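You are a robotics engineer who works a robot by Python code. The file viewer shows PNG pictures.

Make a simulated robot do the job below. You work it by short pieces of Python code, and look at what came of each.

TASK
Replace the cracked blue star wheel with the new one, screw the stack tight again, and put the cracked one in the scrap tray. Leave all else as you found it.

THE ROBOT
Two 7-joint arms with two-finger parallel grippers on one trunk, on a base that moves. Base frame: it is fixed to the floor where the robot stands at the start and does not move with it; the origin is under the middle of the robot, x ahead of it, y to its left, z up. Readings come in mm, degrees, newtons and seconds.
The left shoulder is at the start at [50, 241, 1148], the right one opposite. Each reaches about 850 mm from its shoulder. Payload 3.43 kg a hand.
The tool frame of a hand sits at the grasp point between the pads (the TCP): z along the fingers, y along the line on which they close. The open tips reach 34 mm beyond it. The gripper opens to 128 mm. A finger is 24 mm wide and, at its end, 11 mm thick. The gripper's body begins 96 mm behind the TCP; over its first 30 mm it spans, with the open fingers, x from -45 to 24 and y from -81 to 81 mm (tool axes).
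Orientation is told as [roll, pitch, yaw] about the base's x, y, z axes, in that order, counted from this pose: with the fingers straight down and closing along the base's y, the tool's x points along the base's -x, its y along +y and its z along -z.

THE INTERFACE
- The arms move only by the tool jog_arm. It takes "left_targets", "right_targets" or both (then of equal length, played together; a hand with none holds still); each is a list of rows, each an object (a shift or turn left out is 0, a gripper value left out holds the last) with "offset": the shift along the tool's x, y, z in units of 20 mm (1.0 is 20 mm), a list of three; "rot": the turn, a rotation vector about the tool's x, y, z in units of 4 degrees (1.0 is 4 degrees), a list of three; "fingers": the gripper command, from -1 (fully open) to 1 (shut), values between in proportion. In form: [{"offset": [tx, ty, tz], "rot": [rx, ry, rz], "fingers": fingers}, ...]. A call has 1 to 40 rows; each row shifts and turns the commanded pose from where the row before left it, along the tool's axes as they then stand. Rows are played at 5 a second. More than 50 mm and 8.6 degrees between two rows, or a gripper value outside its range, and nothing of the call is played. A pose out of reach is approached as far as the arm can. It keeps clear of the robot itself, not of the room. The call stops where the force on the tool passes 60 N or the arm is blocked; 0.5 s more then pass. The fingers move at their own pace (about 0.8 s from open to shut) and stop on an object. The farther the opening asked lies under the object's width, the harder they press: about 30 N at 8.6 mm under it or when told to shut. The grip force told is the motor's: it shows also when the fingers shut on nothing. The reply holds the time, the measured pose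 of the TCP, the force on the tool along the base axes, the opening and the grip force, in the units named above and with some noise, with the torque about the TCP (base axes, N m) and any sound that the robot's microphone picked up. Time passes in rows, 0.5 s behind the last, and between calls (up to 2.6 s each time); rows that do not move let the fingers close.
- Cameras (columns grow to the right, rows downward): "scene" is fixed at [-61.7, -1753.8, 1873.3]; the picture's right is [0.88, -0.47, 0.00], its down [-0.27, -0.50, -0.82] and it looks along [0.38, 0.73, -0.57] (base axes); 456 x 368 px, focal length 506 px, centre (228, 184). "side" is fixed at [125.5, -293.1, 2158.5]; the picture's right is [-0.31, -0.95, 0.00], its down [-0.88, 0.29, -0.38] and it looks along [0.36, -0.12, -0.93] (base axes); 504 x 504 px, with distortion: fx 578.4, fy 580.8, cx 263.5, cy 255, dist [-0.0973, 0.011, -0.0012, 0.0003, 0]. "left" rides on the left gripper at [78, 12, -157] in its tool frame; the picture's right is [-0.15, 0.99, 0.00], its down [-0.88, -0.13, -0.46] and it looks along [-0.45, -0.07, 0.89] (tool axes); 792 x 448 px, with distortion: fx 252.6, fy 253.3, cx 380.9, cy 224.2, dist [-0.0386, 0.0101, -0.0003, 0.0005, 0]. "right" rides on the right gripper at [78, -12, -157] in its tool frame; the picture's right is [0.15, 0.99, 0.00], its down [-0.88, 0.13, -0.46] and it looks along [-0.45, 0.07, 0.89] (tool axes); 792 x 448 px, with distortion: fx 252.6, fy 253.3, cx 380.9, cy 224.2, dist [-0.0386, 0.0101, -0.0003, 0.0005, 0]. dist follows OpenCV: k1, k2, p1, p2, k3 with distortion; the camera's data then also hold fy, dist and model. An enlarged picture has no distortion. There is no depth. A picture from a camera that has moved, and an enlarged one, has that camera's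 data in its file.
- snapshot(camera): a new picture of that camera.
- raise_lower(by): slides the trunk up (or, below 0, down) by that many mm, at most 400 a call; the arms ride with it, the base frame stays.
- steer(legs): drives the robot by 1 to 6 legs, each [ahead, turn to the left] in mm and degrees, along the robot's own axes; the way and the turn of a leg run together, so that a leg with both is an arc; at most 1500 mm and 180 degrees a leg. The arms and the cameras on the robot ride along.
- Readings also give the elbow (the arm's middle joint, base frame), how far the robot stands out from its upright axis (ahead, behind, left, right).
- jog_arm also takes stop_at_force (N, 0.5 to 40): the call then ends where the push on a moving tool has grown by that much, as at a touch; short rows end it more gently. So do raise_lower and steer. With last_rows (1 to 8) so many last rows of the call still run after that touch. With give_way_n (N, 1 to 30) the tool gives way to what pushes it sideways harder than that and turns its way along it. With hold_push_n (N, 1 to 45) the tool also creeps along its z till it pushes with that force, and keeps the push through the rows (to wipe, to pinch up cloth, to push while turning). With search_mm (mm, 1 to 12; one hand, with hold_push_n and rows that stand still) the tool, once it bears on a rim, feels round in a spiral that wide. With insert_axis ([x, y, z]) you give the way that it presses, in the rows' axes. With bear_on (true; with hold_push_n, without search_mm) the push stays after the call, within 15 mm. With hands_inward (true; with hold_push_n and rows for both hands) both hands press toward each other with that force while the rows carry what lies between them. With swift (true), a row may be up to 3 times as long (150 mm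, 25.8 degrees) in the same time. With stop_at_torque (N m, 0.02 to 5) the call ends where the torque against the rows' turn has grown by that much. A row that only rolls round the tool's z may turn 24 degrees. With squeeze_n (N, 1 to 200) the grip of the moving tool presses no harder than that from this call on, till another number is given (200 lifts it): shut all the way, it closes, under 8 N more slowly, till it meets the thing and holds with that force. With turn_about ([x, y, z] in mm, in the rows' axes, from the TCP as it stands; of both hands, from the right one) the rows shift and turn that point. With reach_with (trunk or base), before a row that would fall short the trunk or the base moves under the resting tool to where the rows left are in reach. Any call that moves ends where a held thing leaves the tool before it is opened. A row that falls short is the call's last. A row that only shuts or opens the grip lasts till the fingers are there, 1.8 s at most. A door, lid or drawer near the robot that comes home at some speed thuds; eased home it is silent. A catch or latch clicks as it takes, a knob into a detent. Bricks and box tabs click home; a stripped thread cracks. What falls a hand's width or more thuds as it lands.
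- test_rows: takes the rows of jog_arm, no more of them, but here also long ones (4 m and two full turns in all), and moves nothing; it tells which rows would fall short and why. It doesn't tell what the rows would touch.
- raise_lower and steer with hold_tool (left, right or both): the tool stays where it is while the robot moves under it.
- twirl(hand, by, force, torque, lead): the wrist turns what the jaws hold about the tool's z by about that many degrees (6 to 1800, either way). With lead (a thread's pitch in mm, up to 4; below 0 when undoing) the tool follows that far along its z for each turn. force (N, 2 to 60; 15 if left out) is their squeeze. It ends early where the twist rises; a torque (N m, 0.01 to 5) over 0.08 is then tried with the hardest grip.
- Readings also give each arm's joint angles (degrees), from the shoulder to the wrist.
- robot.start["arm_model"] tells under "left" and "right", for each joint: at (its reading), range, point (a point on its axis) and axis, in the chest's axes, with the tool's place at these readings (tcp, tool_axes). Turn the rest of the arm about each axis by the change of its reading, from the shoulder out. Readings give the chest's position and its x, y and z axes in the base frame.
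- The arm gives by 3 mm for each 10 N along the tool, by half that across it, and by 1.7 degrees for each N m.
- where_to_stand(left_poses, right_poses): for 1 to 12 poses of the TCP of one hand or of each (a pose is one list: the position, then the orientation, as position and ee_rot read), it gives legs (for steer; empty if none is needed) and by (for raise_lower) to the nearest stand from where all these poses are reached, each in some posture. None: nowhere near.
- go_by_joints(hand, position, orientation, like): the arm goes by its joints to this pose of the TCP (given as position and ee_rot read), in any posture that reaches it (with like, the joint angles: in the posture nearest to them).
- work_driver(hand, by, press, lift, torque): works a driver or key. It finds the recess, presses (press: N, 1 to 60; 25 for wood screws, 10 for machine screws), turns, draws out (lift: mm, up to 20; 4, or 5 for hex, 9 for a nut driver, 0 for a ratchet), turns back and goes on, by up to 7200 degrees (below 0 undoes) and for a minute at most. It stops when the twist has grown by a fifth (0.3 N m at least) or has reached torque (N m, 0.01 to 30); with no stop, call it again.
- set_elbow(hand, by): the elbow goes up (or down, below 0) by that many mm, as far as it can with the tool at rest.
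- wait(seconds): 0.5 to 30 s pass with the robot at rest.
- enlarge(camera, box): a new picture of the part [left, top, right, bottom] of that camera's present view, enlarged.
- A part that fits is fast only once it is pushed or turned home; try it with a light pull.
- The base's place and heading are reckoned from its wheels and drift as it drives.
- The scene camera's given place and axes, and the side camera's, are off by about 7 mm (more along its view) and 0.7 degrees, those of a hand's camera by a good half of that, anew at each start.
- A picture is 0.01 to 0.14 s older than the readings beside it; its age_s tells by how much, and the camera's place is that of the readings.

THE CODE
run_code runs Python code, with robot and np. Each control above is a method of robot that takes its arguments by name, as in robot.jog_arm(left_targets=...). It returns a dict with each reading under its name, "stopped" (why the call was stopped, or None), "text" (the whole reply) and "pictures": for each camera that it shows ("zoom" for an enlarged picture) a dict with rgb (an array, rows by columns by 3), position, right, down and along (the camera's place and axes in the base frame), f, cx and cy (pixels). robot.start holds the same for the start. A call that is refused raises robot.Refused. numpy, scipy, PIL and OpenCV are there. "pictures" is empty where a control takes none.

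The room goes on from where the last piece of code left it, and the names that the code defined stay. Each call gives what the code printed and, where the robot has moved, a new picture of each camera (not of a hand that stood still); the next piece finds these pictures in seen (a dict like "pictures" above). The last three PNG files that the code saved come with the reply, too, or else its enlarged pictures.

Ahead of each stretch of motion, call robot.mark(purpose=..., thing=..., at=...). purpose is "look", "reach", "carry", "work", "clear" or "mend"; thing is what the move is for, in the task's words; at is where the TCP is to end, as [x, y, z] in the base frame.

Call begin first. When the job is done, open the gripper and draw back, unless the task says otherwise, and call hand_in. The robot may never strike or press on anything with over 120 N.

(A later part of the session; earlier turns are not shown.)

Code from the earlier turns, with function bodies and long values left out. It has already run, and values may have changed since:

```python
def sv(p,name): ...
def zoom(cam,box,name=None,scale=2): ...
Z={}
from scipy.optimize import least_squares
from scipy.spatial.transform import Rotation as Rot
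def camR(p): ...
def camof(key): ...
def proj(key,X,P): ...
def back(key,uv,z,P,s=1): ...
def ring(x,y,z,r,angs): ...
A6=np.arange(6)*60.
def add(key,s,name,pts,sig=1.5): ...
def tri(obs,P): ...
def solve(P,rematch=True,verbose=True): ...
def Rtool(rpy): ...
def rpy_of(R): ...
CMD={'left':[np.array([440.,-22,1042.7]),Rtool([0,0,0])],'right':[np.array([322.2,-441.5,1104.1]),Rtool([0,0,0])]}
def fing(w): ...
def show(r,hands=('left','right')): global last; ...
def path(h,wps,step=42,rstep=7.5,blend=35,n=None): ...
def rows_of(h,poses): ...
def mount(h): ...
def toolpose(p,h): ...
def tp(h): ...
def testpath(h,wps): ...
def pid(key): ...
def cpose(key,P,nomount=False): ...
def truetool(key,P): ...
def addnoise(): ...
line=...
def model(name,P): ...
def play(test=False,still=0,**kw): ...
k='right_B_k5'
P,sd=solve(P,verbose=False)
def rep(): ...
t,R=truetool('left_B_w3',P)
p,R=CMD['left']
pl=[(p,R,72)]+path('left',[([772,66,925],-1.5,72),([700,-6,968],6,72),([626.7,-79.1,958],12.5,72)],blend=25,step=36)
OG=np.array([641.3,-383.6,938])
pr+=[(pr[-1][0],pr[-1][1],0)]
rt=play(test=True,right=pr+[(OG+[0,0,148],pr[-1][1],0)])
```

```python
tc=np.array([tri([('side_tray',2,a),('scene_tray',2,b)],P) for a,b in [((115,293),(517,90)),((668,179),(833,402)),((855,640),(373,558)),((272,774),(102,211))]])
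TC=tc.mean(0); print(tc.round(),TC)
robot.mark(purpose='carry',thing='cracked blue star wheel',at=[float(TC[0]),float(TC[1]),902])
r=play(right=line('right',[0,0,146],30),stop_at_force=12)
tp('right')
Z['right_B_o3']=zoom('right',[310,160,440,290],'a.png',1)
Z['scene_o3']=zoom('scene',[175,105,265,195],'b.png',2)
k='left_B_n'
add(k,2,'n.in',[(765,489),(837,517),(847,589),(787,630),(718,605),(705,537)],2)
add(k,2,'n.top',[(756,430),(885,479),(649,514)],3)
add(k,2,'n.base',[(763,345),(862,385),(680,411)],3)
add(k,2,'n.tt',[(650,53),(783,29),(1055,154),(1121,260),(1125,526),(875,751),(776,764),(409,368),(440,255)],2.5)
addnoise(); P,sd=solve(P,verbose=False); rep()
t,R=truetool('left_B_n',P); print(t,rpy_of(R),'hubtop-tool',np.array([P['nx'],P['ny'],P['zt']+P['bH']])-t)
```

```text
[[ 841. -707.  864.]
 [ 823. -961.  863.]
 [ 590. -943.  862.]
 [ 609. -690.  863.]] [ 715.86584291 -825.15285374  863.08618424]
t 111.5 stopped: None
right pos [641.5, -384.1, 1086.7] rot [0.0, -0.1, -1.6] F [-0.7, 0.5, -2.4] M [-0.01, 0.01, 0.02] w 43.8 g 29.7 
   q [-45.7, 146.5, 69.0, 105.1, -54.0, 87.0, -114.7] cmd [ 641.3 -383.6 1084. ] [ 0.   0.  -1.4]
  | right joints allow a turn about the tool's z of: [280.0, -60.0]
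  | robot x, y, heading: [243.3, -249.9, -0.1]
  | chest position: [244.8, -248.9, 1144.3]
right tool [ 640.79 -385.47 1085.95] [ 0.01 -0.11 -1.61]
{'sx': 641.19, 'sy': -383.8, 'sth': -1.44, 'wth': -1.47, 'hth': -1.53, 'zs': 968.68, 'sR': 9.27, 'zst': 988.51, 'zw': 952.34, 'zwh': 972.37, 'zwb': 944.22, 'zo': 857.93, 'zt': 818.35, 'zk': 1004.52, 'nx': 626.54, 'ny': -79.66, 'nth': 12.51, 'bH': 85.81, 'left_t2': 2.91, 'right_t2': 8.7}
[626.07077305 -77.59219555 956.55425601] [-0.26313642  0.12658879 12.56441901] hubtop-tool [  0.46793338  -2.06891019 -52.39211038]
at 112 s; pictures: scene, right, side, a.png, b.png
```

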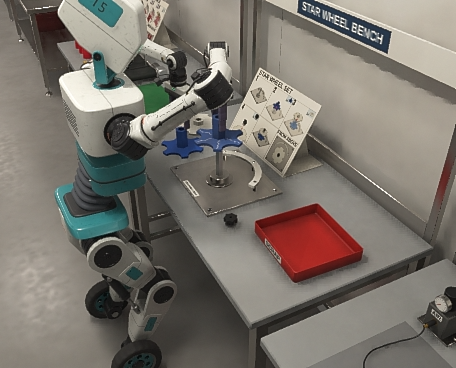

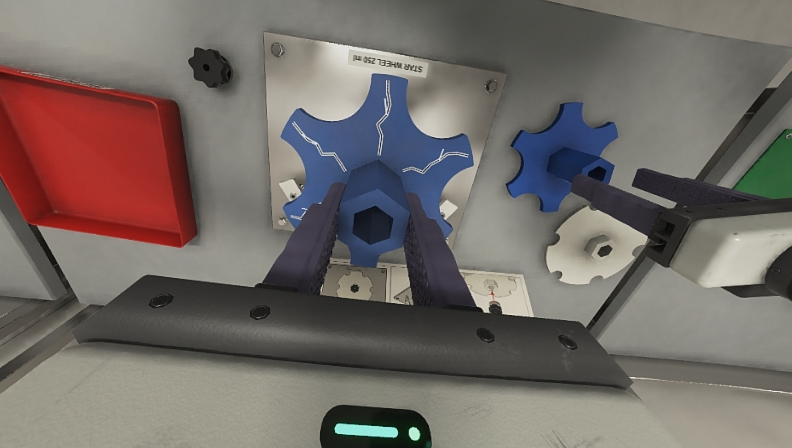

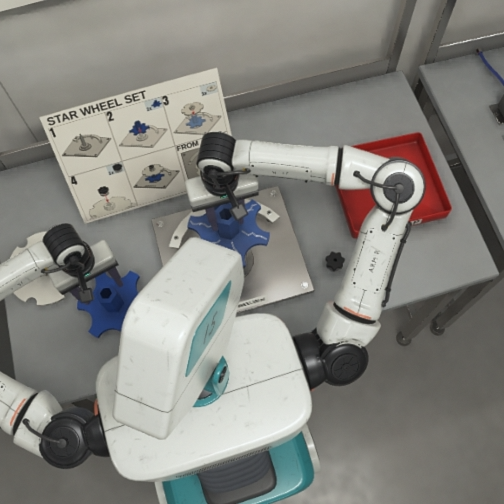

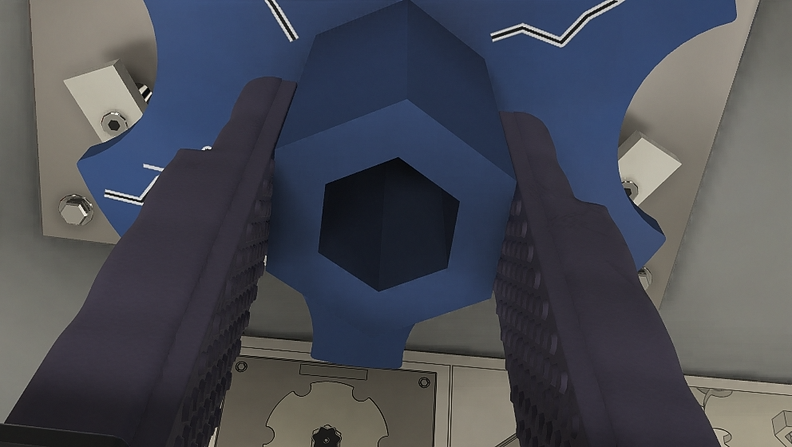

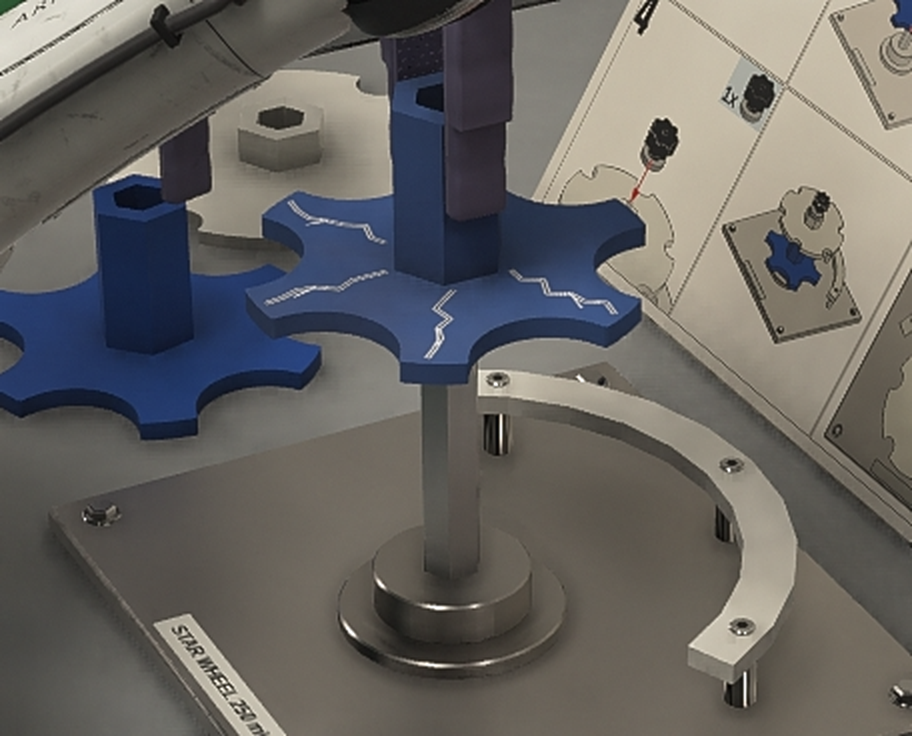

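```python
pr=path('right',[([662,-510,1086],-12),([714,-825,1010],-45),([714,-825,912],-45)],blend=50,step=44)
print(np.round([q[0] for q in pr]))
rt=play(test=True,right=pr)
if 'every row' in rt['text']:
    r=play(right=pr)
    if not r['stopped'] and r['right_wrist_force'][2]<0:
        r=play(right=line('right',[0,0,-15],9),stop_at_force=3)
tp('right')
Z['scene_t']=zoom('scene',[240,190,375,299],'a.png',2)
```

```text
[[ 644. -398. 1084.]
 [ 648. -427. 1085.]
 [ 655. -465. 1085.]
 [ 661. -502. 1084.]
 [ 667. -538. 1079.]
 [ 672. -573. 1071.]
 [ 678. -608. 1062.]
 [ 684. -643. 1054.]
 [ 690. -678. 1045.]
 [ 696. -714. 1037.]
 [ 701. -749. 1028.]
 [ 707. -784. 1020.]
 [ 712. -815. 1000.]
 [ 714. -825.  961.]
 [ 714. -825.  928.]
 [ 714. -825.  912.]]
every row is in reach
t 115.2 stopped: None
right pos [711.9, -825.9, 914.1] rot [-0.2, -0.4, -45.1] F [-0.6, 0.4, -1.8] M [0.0, -0.03, 0.02] w 43.8 g 30.6 
   q [-55.0, 116.0, 35.1, 65.8, -67.1, 76.1, -143.1] cmd [ 714. -825.  912.] [  0.   0. -45.]
  | right joints allow a turn about the tool's z of: [340.0, -30.0]
  | robot x, y, heading: [243.3, -249.9, -0.1]
  | chest position: [245.6, -249.1, 1143.2]
t 117.4 stopped: stopped in row 9 (right hand): the force on the tool changed by as much as was asked; the commanded pose now lies on the row's line, as far along as the tool got
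right pos [713.9, -824.6, 903.5] rot [-0.1, -0.3, -45.1] F [0.3, 0.4, -2.2] M [0.02, 0.0, 0.03] w 43.8 g 30.4 
   q [-55.0, 117.6, 31.2, 65.4, -63.9, 73.1, -144.0] cmd [ 714.  -825.   903.5] [  0.   0. -45.]
  | right joints allow a turn about the tool's z of: [340.0, -30.0]
  | robot x, y, heading: [243.3, -249.9, -0.1]
  | chest position: [245.6, -249.0, 1143.6]
  | stopped in row 9 (right hand): the force on the tool changed by as much as was asked; the commanded pose now lies on the row's line, as far along as the tool got
right tool [ 712.16 -824.24  902.34] [ -0.11  -0.19 -45.19]
at 117 s; pictures: scene, right, side, a.png
```

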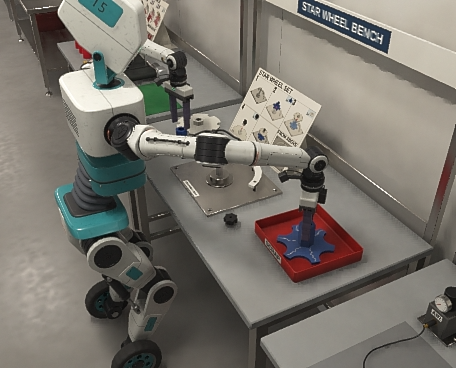

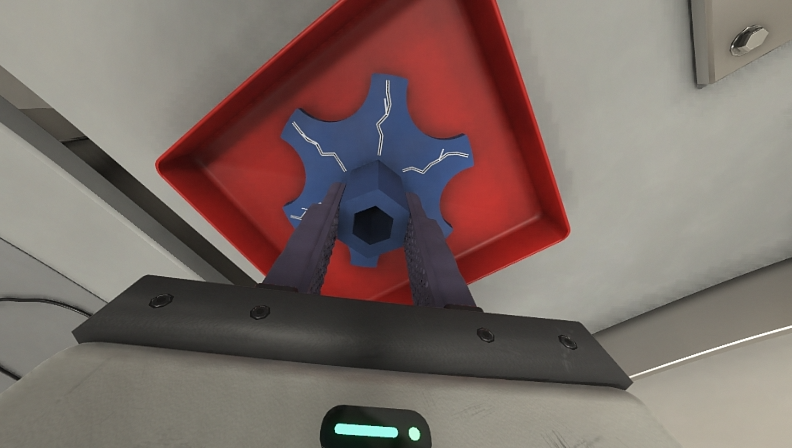

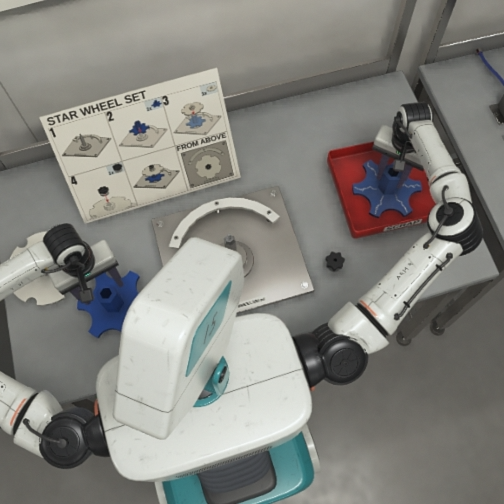

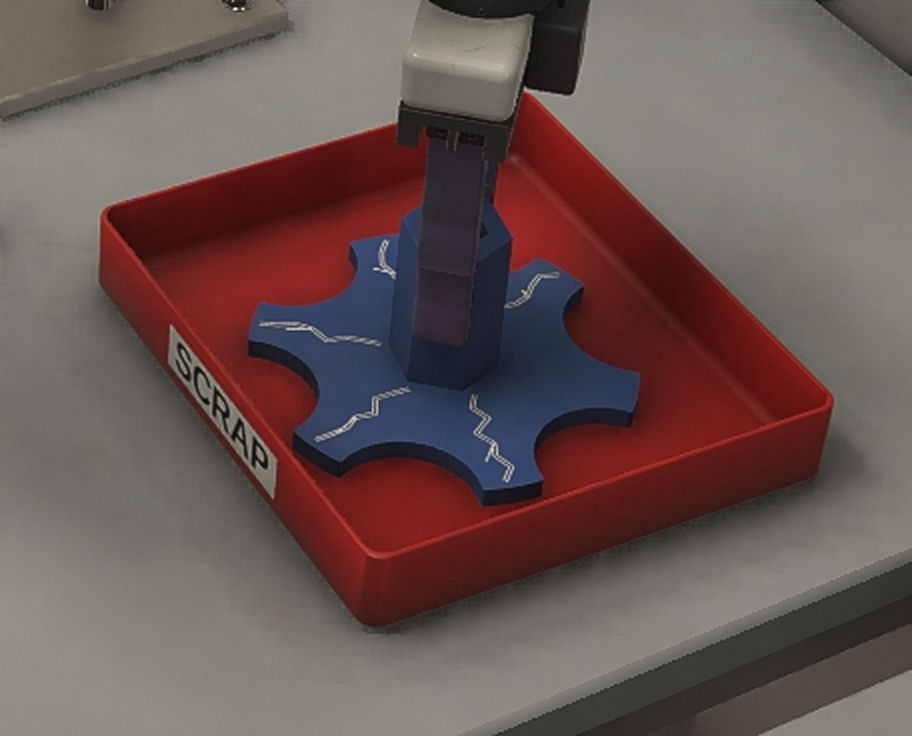

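```python
robot.mark(purpose='clear',thing='cracked blue star wheel',at=[560,-630,1000])
p,R=CMD['right']
pr=[(p,R,72)]+path('right',[([714,-825,985],-45,72),([560,-630,1000],-14.7,72)],blend=30,step=42)
r=play(right=pr)
NG=CMD['left'][0]+[.2,-2.0,-58]
robot.mark(purpose='reach',thing='new blue star wheel',at=NG.tolist())
pl=path('left',[(NG,12.45,58)],step=20); pl+=[(pl[-1][0],pl[-1][1],0)]
r=play(left=pl,still=3)
tp('left');tp('right')
Z['left_B_n2']=zoom('left',[240,55,530,285],'a.png',2)
Z['right_B_s']=zoom('right',[340,110,740,340],'b.png',2)
```

```text
t 120.7 stopped: None
right pos [560.1, -630.2, 999.6] rot [-0.1, -0.1, -14.9] F [-0.6, -0.6, -0.6] M [0.0, -0.05, -0.01] w 71.9 g 0.0 
   q [-11.4, 94.6, 28.4, 125.8, -76.4, 101.0, -126.5] cmd [ 560. -630. 1000.] [  0.    0.  -14.7]
  | right joints allow a turn about the tool's z of: [300.0, -40.0]
  | robot x, y, heading: [243.3, -249.9, -0.1]
  | chest position: [245.5, -249.0, 1143.5]
t 123.3 stopped: None
left pos [625.6, -79.9, 898.4] rot [-0.1, 0.2, 12.5] F [0.0, -0.6, -0.2] M [-0.01, -0.1, -0.02] w 44.0 g 29.7 
   q [98.7, 45.6, -101.6, 120.2, -87.3, 82.3, -93.7] cmd [626.9 -81.1 900. ] [ 0.   0.  12.5]
  | left_mean force: [-0.09, 0.0, 0.43]
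  | right_mean force: [0.11, 0.01, -0.17]
  | left joints allow a turn about the tool's z of: [70.0, -260.0]
  | robot x, y, heading: [243.3, -249.9, -0.1]
  | chest position: [245.5, -248.9, 1143.5]
left tool [626.58 -80.11 899.15] [-0.03  0.26 12.55]
right tool [ 560.15 -631.19  997.6 ] [  0.     0.08 -14.98]
at 123 s; pictures: scene, right, left, side, a.png, b.png
```

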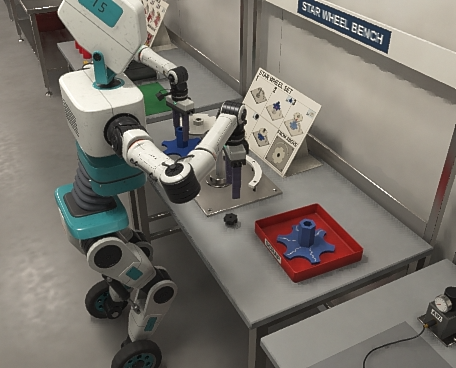

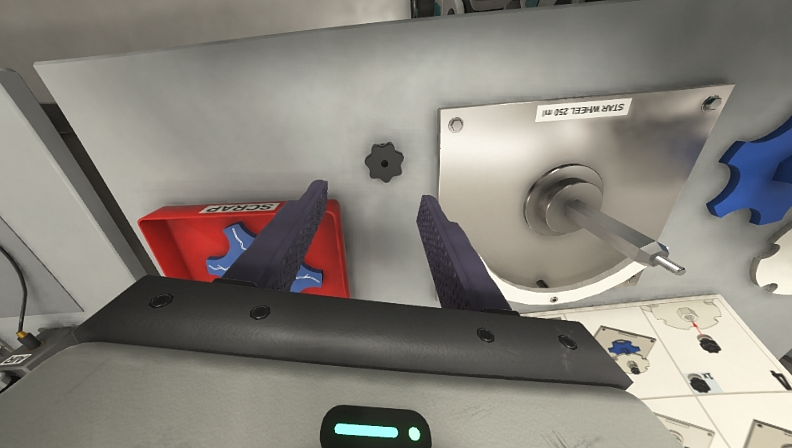

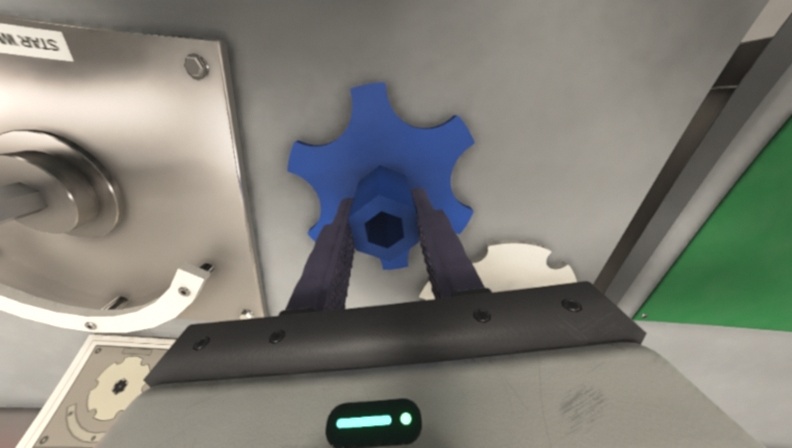

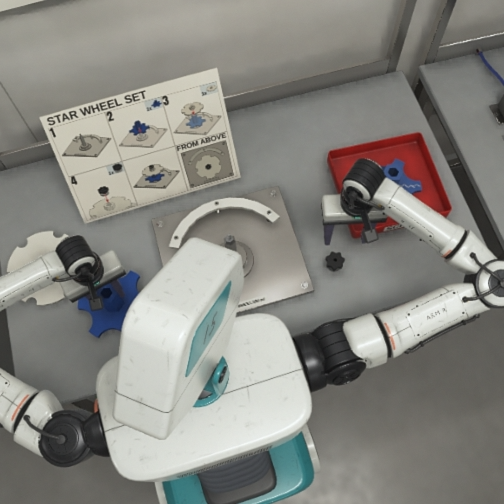

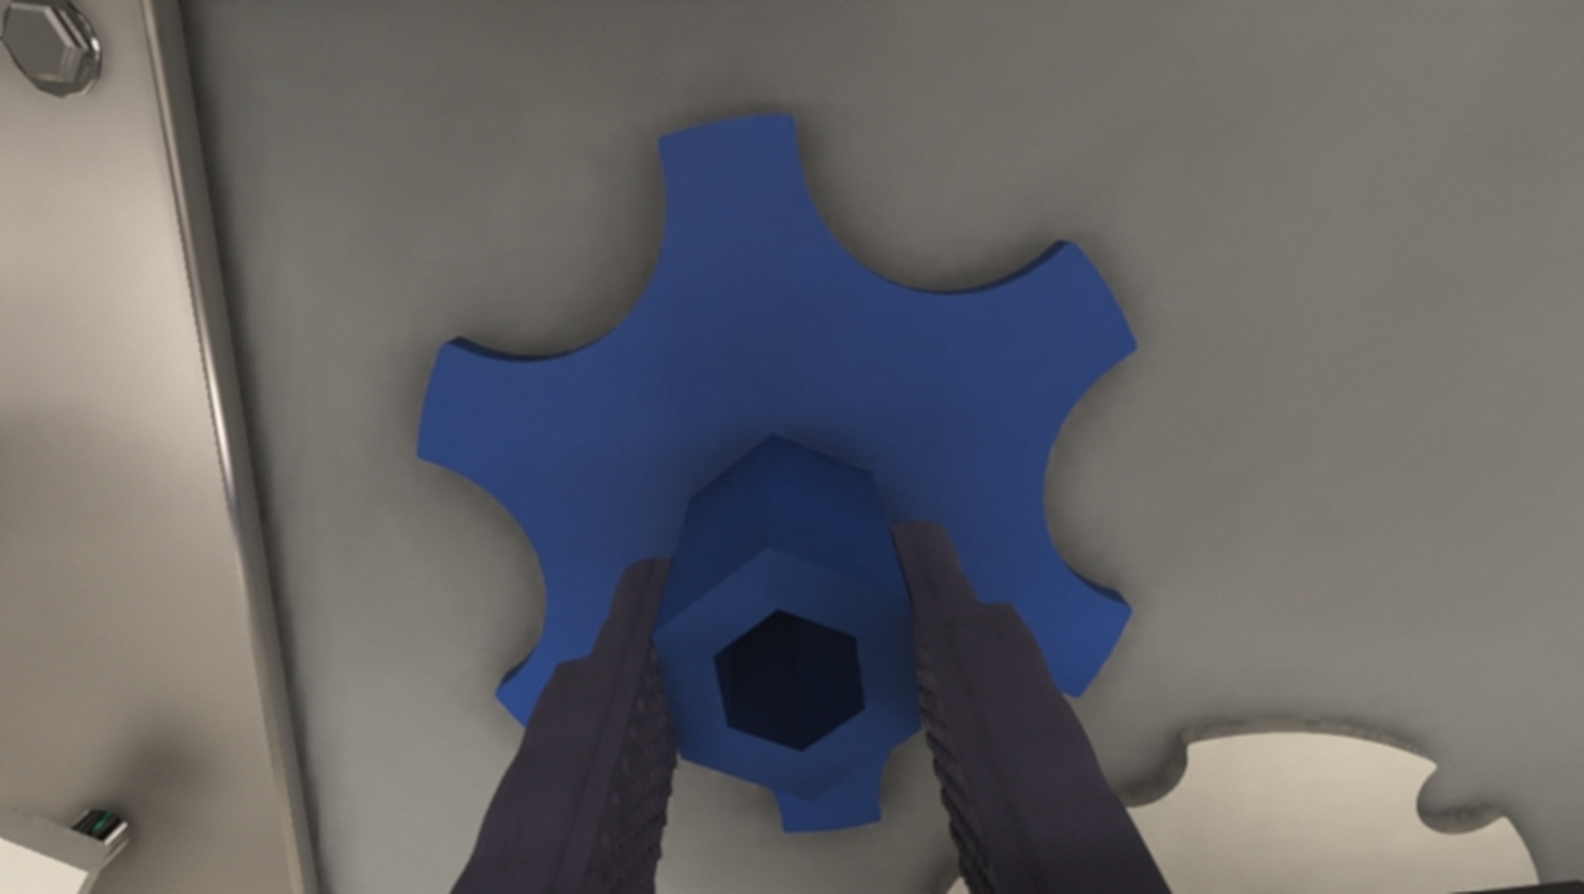

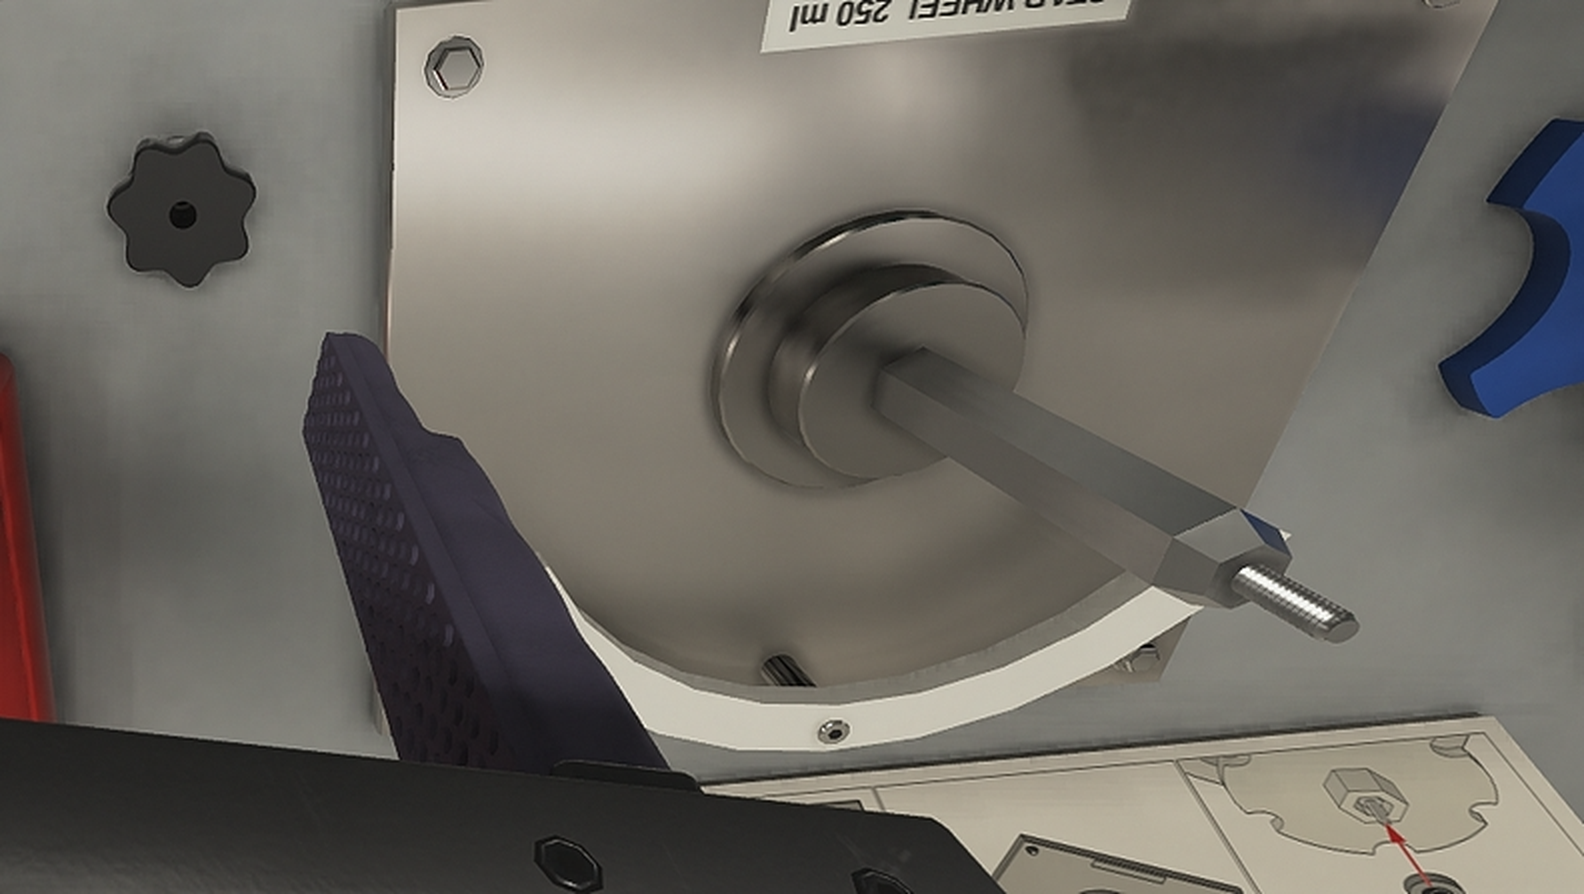

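```python
k='right_B_s'
print('stud pred',2*proj(k,model('s.stud',P),P))
add(k,2,'s.stud',[(1342,629)],2); add(k,2,'s.top',[(1271,544),(1222,563),(1209,597)],3); add(k,2,'@bnr',[(457,67)],2); add(k,2,'@l3',[(761,53)],2); add(k,2,'@g1',[(835,733)],2)
addnoise(); P,sd=solve(P,verbose=False); rep()
def inhand(key,s,sets,x0,tilt=True):
    """sets: list of (model pts local, pixel list); returns pose in base and relative to tool"""
    def pose(v): return v[:3],Rot.from_euler('xyz',v[3:] if tilt else [0,0,v[5]],degrees=True).as_matrix()
    v=np.array(x0,float)
    for it in range(2):
        t,R=pose(v); X=[];U=[]
        for M,px in sets:
            uv=proj(key,t+M@R.T,P)
            for q in px: q=np.array(q)/s; X.append(M[np.argmin(np.linalg.norm(uv-q,axis=1))]);U.append(q)
        X=np.array(X);U=np.array(U)
        f=lambda v:(proj(key,pose(v)[0]+X@pose(v)[1].T,P)-U).ravel()
        so=least_squares(f,v); v=so.x
    tt,Rt=truetool(key,P); print('pose',v.round(2),'rms',np.sqrt(np.mean(so.fun**2)).round(2),'in tool',(Rt.T@(v[:3]-tt)).round(2),'tool',tt.round(2),rpy_of(Rt).round(2))
    return v
tee=np.r_[A6+P['bha'],A6-P['bha']]
BM={'in':ring(0,0,P['bH'],P['bRi'],A6),'top':ring(0,0,P['bH'],P['bR'],A6),'base':ring(0,0,P['bT'],P['bR'],A6),'tt':ring(0,0,P['bT'],P['bRt'],tee),'tb':ring(0,0,0,P['bRt'],tee)}
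nsets=[(BM['in'],[(778,609),(856,638),(865,708),(802,751),(726,725),(714,656)]),(BM['top'],[(768,547),(655,632)]),(BM['base'],[(772,434),(872,474),(691,498)]),(BM['tt'],[(658,138),(795,115),(1073,242),(1138,347),(1132,610),(1079,698),(881,821),(784,833),(496,695),(416,456),(444,346)])]
inhand('left_B_n2',2,nsets,[626,-80,818,0,0,12.5]); inhand('left_B_n2',2,nsets,[626,-80,818,0,0,12.5],False)
wee=np.r_[A6+P['wha'],A6-P['wha']]
WM={'in':ring(0,0,28.1,P['bRi'],A6),'top':ring(0,0,28.1,P['wR'],A6),'base':ring(0,0,8.1,P['wR'],A6),'tt':ring(0,0,8.1,P['wRt'],wee)}
wsets=[(WM['top'],[(765,284),(846,782)]),(WM['in'],[(784,403),(933,458),(951,599),(829,683),(688,634),(661,495)]),(WM['base'],[(768,218)])]
inhand('left_B_w3',2,wsets,[641,-384,944,0,0,-1.5],False);
```

```text
stud pred [[1350.46506347  632.74506722]]
{'sx': 641.22, 'sy': -383.83, 'sth': -1.44, 'wth': -1.47, 'hth': -1.56, 'zs': 968.82, 'sR': 9.28, 'zst': 987.95, 'zw': 952.27, 'zwh': 972.28, 'zwb': 944.14, 'zo': 857.84, 'zt': 818.25, 'zk': 1004.45, 'nx': 626.56, 'ny': -79.64, 'nth': 12.52, 'bH': 85.83, 'left_t2': 2.9, 'right_t2': 8.67}
pose [ 6.2675e+02 -7.9970e+01  8.1867e+02  9.0000e-02 -1.0000e-02  1.2450e+01] rms 0.54 in tool [-0.57  0.15 80.48] tool [626.58 -80.11 899.15] [-0.03  0.26 12.55]
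pose [ 6.2675e+02 -8.0030e+01  8.1869e+02  1.9000e-01  0.0000e+00  1.2440e+01] rms 0.55 in tool [-5.500e-01  8.000e-02  8.046e+01] tool [626.58 -80.11 899.15] [-0.03  0.26 12.55]
pose [ 640.97 -383.79  944.7     0.      0.     -1.39] rms 0.2 in tool [-1.040e+00 -3.000e-02  4.427e+01] tool [ 640.05 -383.75  988.97] [ 0.03  0.14 -1.33]
at 123 s; pictures: none, as the robot has not moved
```

```python
NS=np.array([641.4,-384.35,939.2])
robot.mark(purpose='carry',thing='new blue star wheel',at=NS.tolist())
pl=path('left',[([627,-81.5,965],12),([633,-205,1090],5),([NS[0],NS[1],1084],-1.55)],blend=45,step=40)
print(np.round([q[0] for q in pl]))
rt=play(test=True,left=pl+[(NS,pl[-1][1],None)])
if 'every row' in rt['text']: r=play(left=pl)
tp('left')
Z['left_B_n3']=zoom('left',[240,55,530,285],'a.png',2)
Z['right_B_s2']=zoom('right',[520,170,792,440],'b.png',2)
Z['side_n3']=zoom('side',[182,185,278,281],'c.png')
```

```text
[[ 627.  -81.  914.]
 [ 627.  -82.  943.]
 [ 628.  -95.  977.]
 [ 629. -120. 1003.]
 [ 630. -145. 1029.]
 [ 631. -171. 1055.]
 [ 633. -199. 1077.]
 [ 634. -233. 1088.]
 [ 636. -270. 1088.]
 [ 638. -306. 1087.]
 [ 639. -342. 1085.]
 [ 641. -370. 1084.]
 [ 641. -384. 1084.]]
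every row is in reach
t 126.5 stopped: None
left pos [641.0, -382.3, 1085.1] rot [0.0, 0.0, -1.6] F [0.0, 0.6, -2.1] M [-0.03, -0.02, -0.01] w 44.0 g 30.3 
   q [115.3, -12.8, -87.5, 63.3, -66.2, 97.9, -103.2] cmd [ 641.4 -384.4 1084. ] [ 0.   0.  -1.6]
  | left joints allow a turn about the tool's z of: [70.0, -140.0]
  | robot x, y, heading: [243.3, -249.9, -0.1]
  | chest position: [245.5, -247.0, 1143.5]
left tool [ 642.44 -382.85 1085.74] [ 0.05  0.26 -1.62]
at 126 s; pictures: scene, left, side, a.png, b.png, c.png
```

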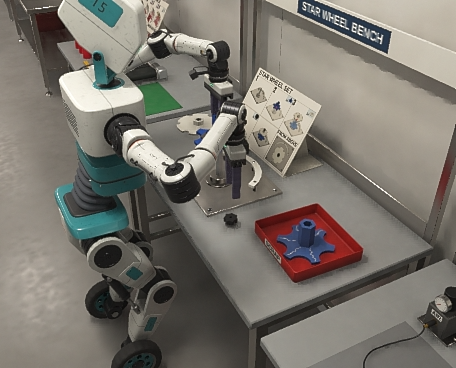

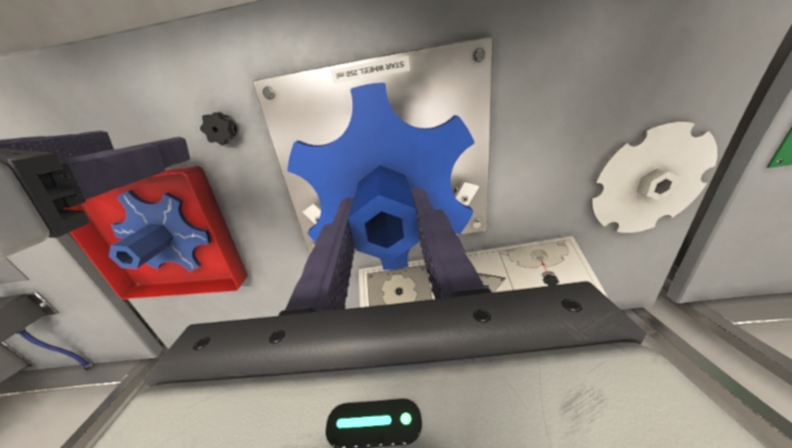

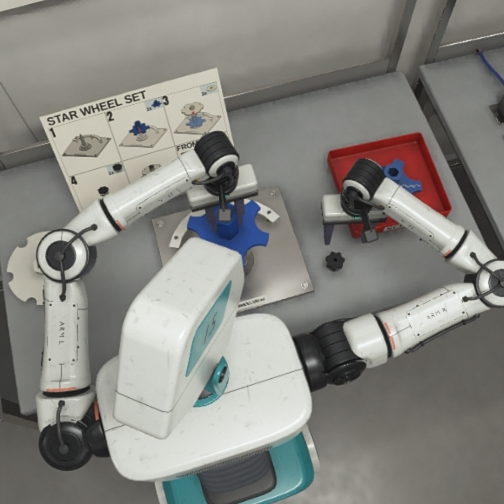

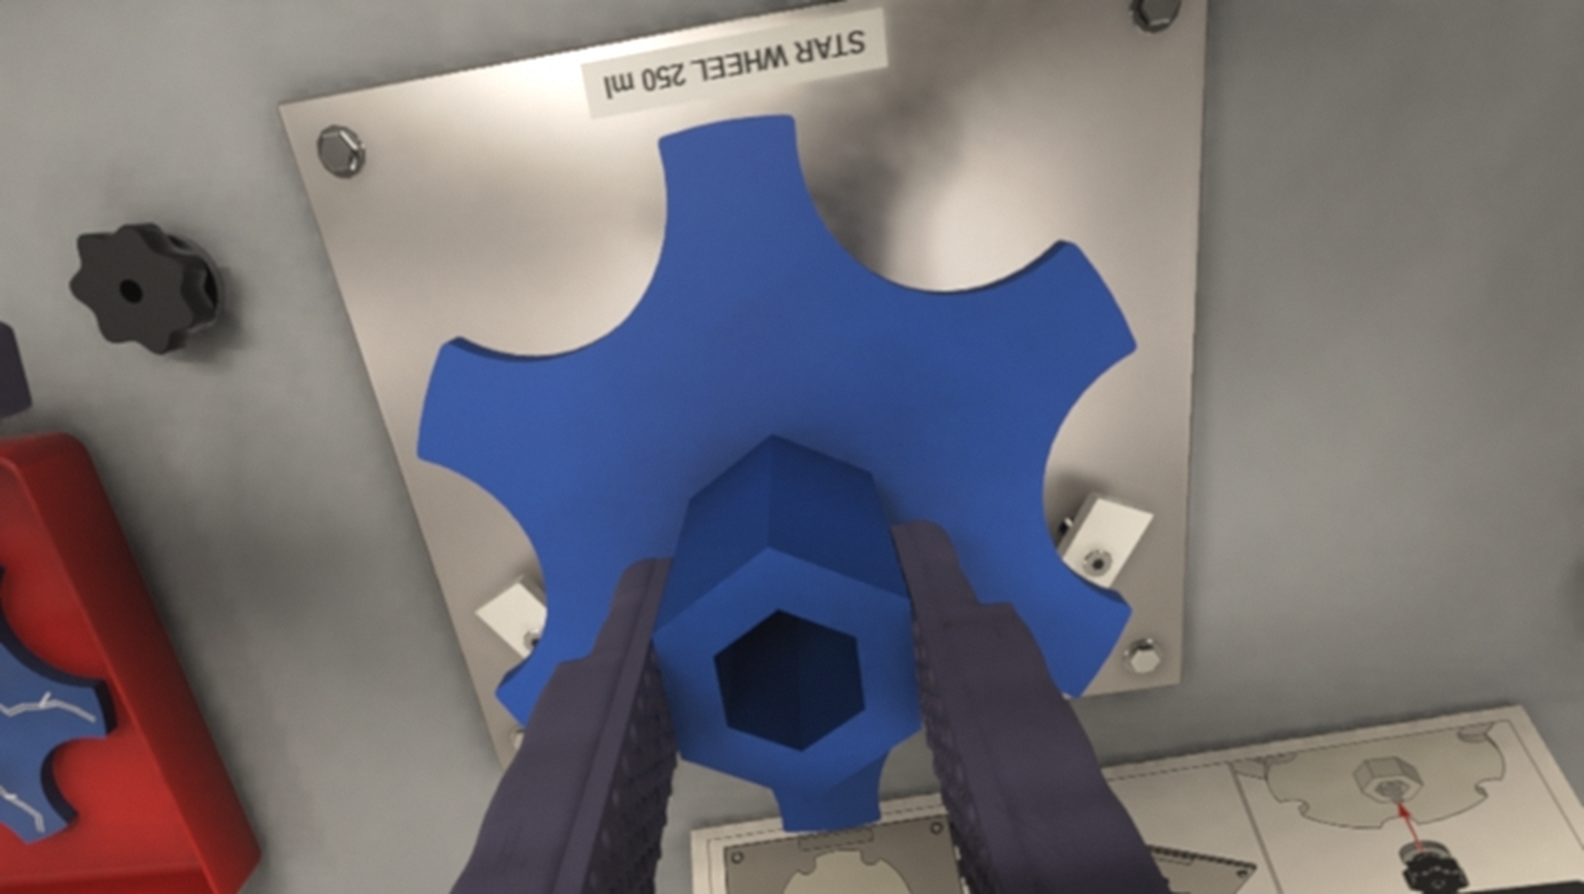

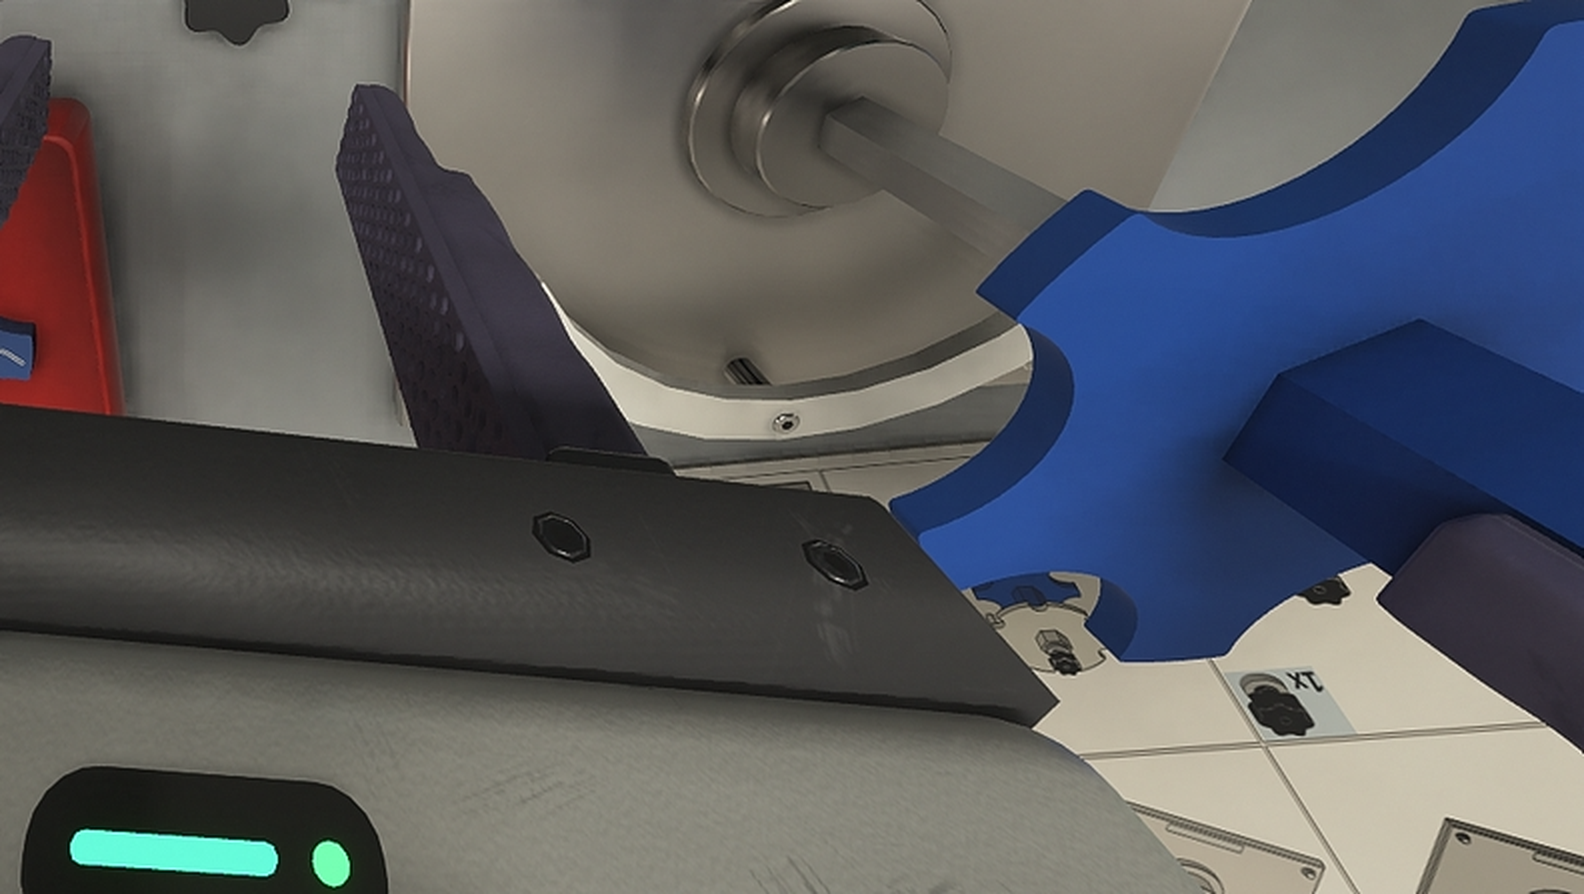

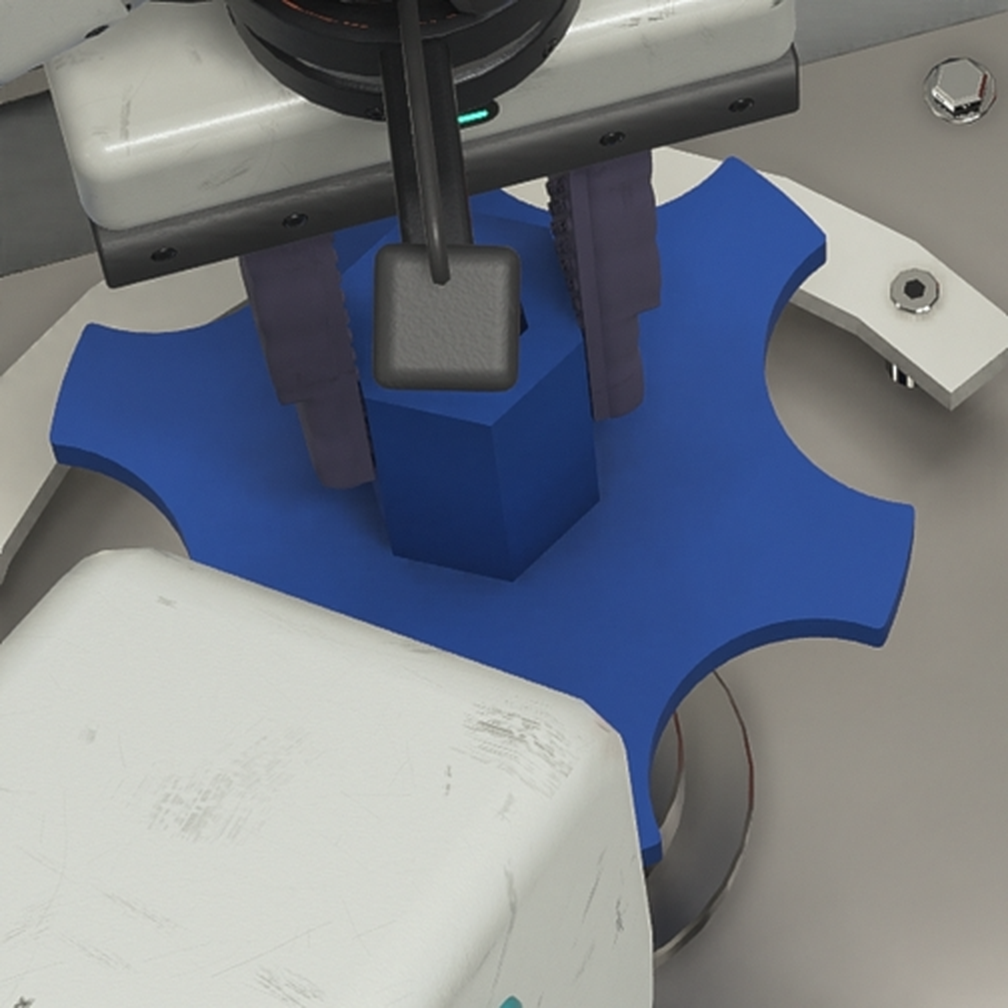

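```python
k='left_B_n3'
for n,q in [('@l1',(883,8)),('@l2',(888,65)),('@l3',(593,118)),('@l4',(581,64)),('@bnr',(336,151))]: add(k,2,n,[q],2)
addnoise(); P,sd=solve(P,verbose=False)
v=inhand(k,2,nsets,[641,-384,1004,0,0,-1.5]); print(P['sx'],P['sy'],P['hth'])
if np.hypot(v[0]-P['sx'],v[1]-P['sy'])<2.5:
    r=play(left=line('left',[0,0,-140],30)+[(np.array([NS[0],NS[1],z]),CMD['left'][1],None) for z in np.arange(942,933,-1.5)],stop_at_force=8)
    tp('left')
    Z['left_B_n4']=zoom('left',[240,55,530,285],'a.png',2)
    Z['right_B_s3']=zoom('right',[480,110,792,340],'b.png',2)
```

```text
pose [ 6.42230e+02 -3.82930e+02  1.00514e+03  1.40000e-01  2.00000e-02
 -1.72000e+00] rms 0.54 in tool [-0.56  0.14 80.5 ] tool [ 642.06 -383.12 1085.63] [ 0.03  0.28 -1.63]
641.2824417335592 -383.7930163807861 -1.5584453562502205
t 134.2 stopped: stopped in row 36 (left hand): the force on the tool changed by as much as was asked; the commanded pose now lies on the row's line, as far along as the tool got
left pos [640.9, -382.5, 939.4] rot [-0.2, 0.1, -1.5] F [-0.4, -1.1, -2.3] M [0.02, -0.02, -0.03] w 44.0 g 30.5 
   q [102.5, -11.4, -98.5, 74.1, -75.1, 83.0, -97.8] cmd [ 641.4 -384.4  939.4] [ 0.   0.  -1.6]
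  | left joints allow a turn about the tool's z of: [70.0, -200.0]
  | robot x, y, heading: [243.2, -249.9, -0.1]
  | chest position: [245.5, -247.1, 1144.0]
  | stopped in row 36 (left hand): the force on the tool changed by as much as was asked; the commanded pose now lies on the row's line, as far along as the tool got
left tool [ 641.42 -383.41  939.99] [-0.06  0.16 -1.52]
at 134 s; pictures: scene, left, side, a.png, b.png
```

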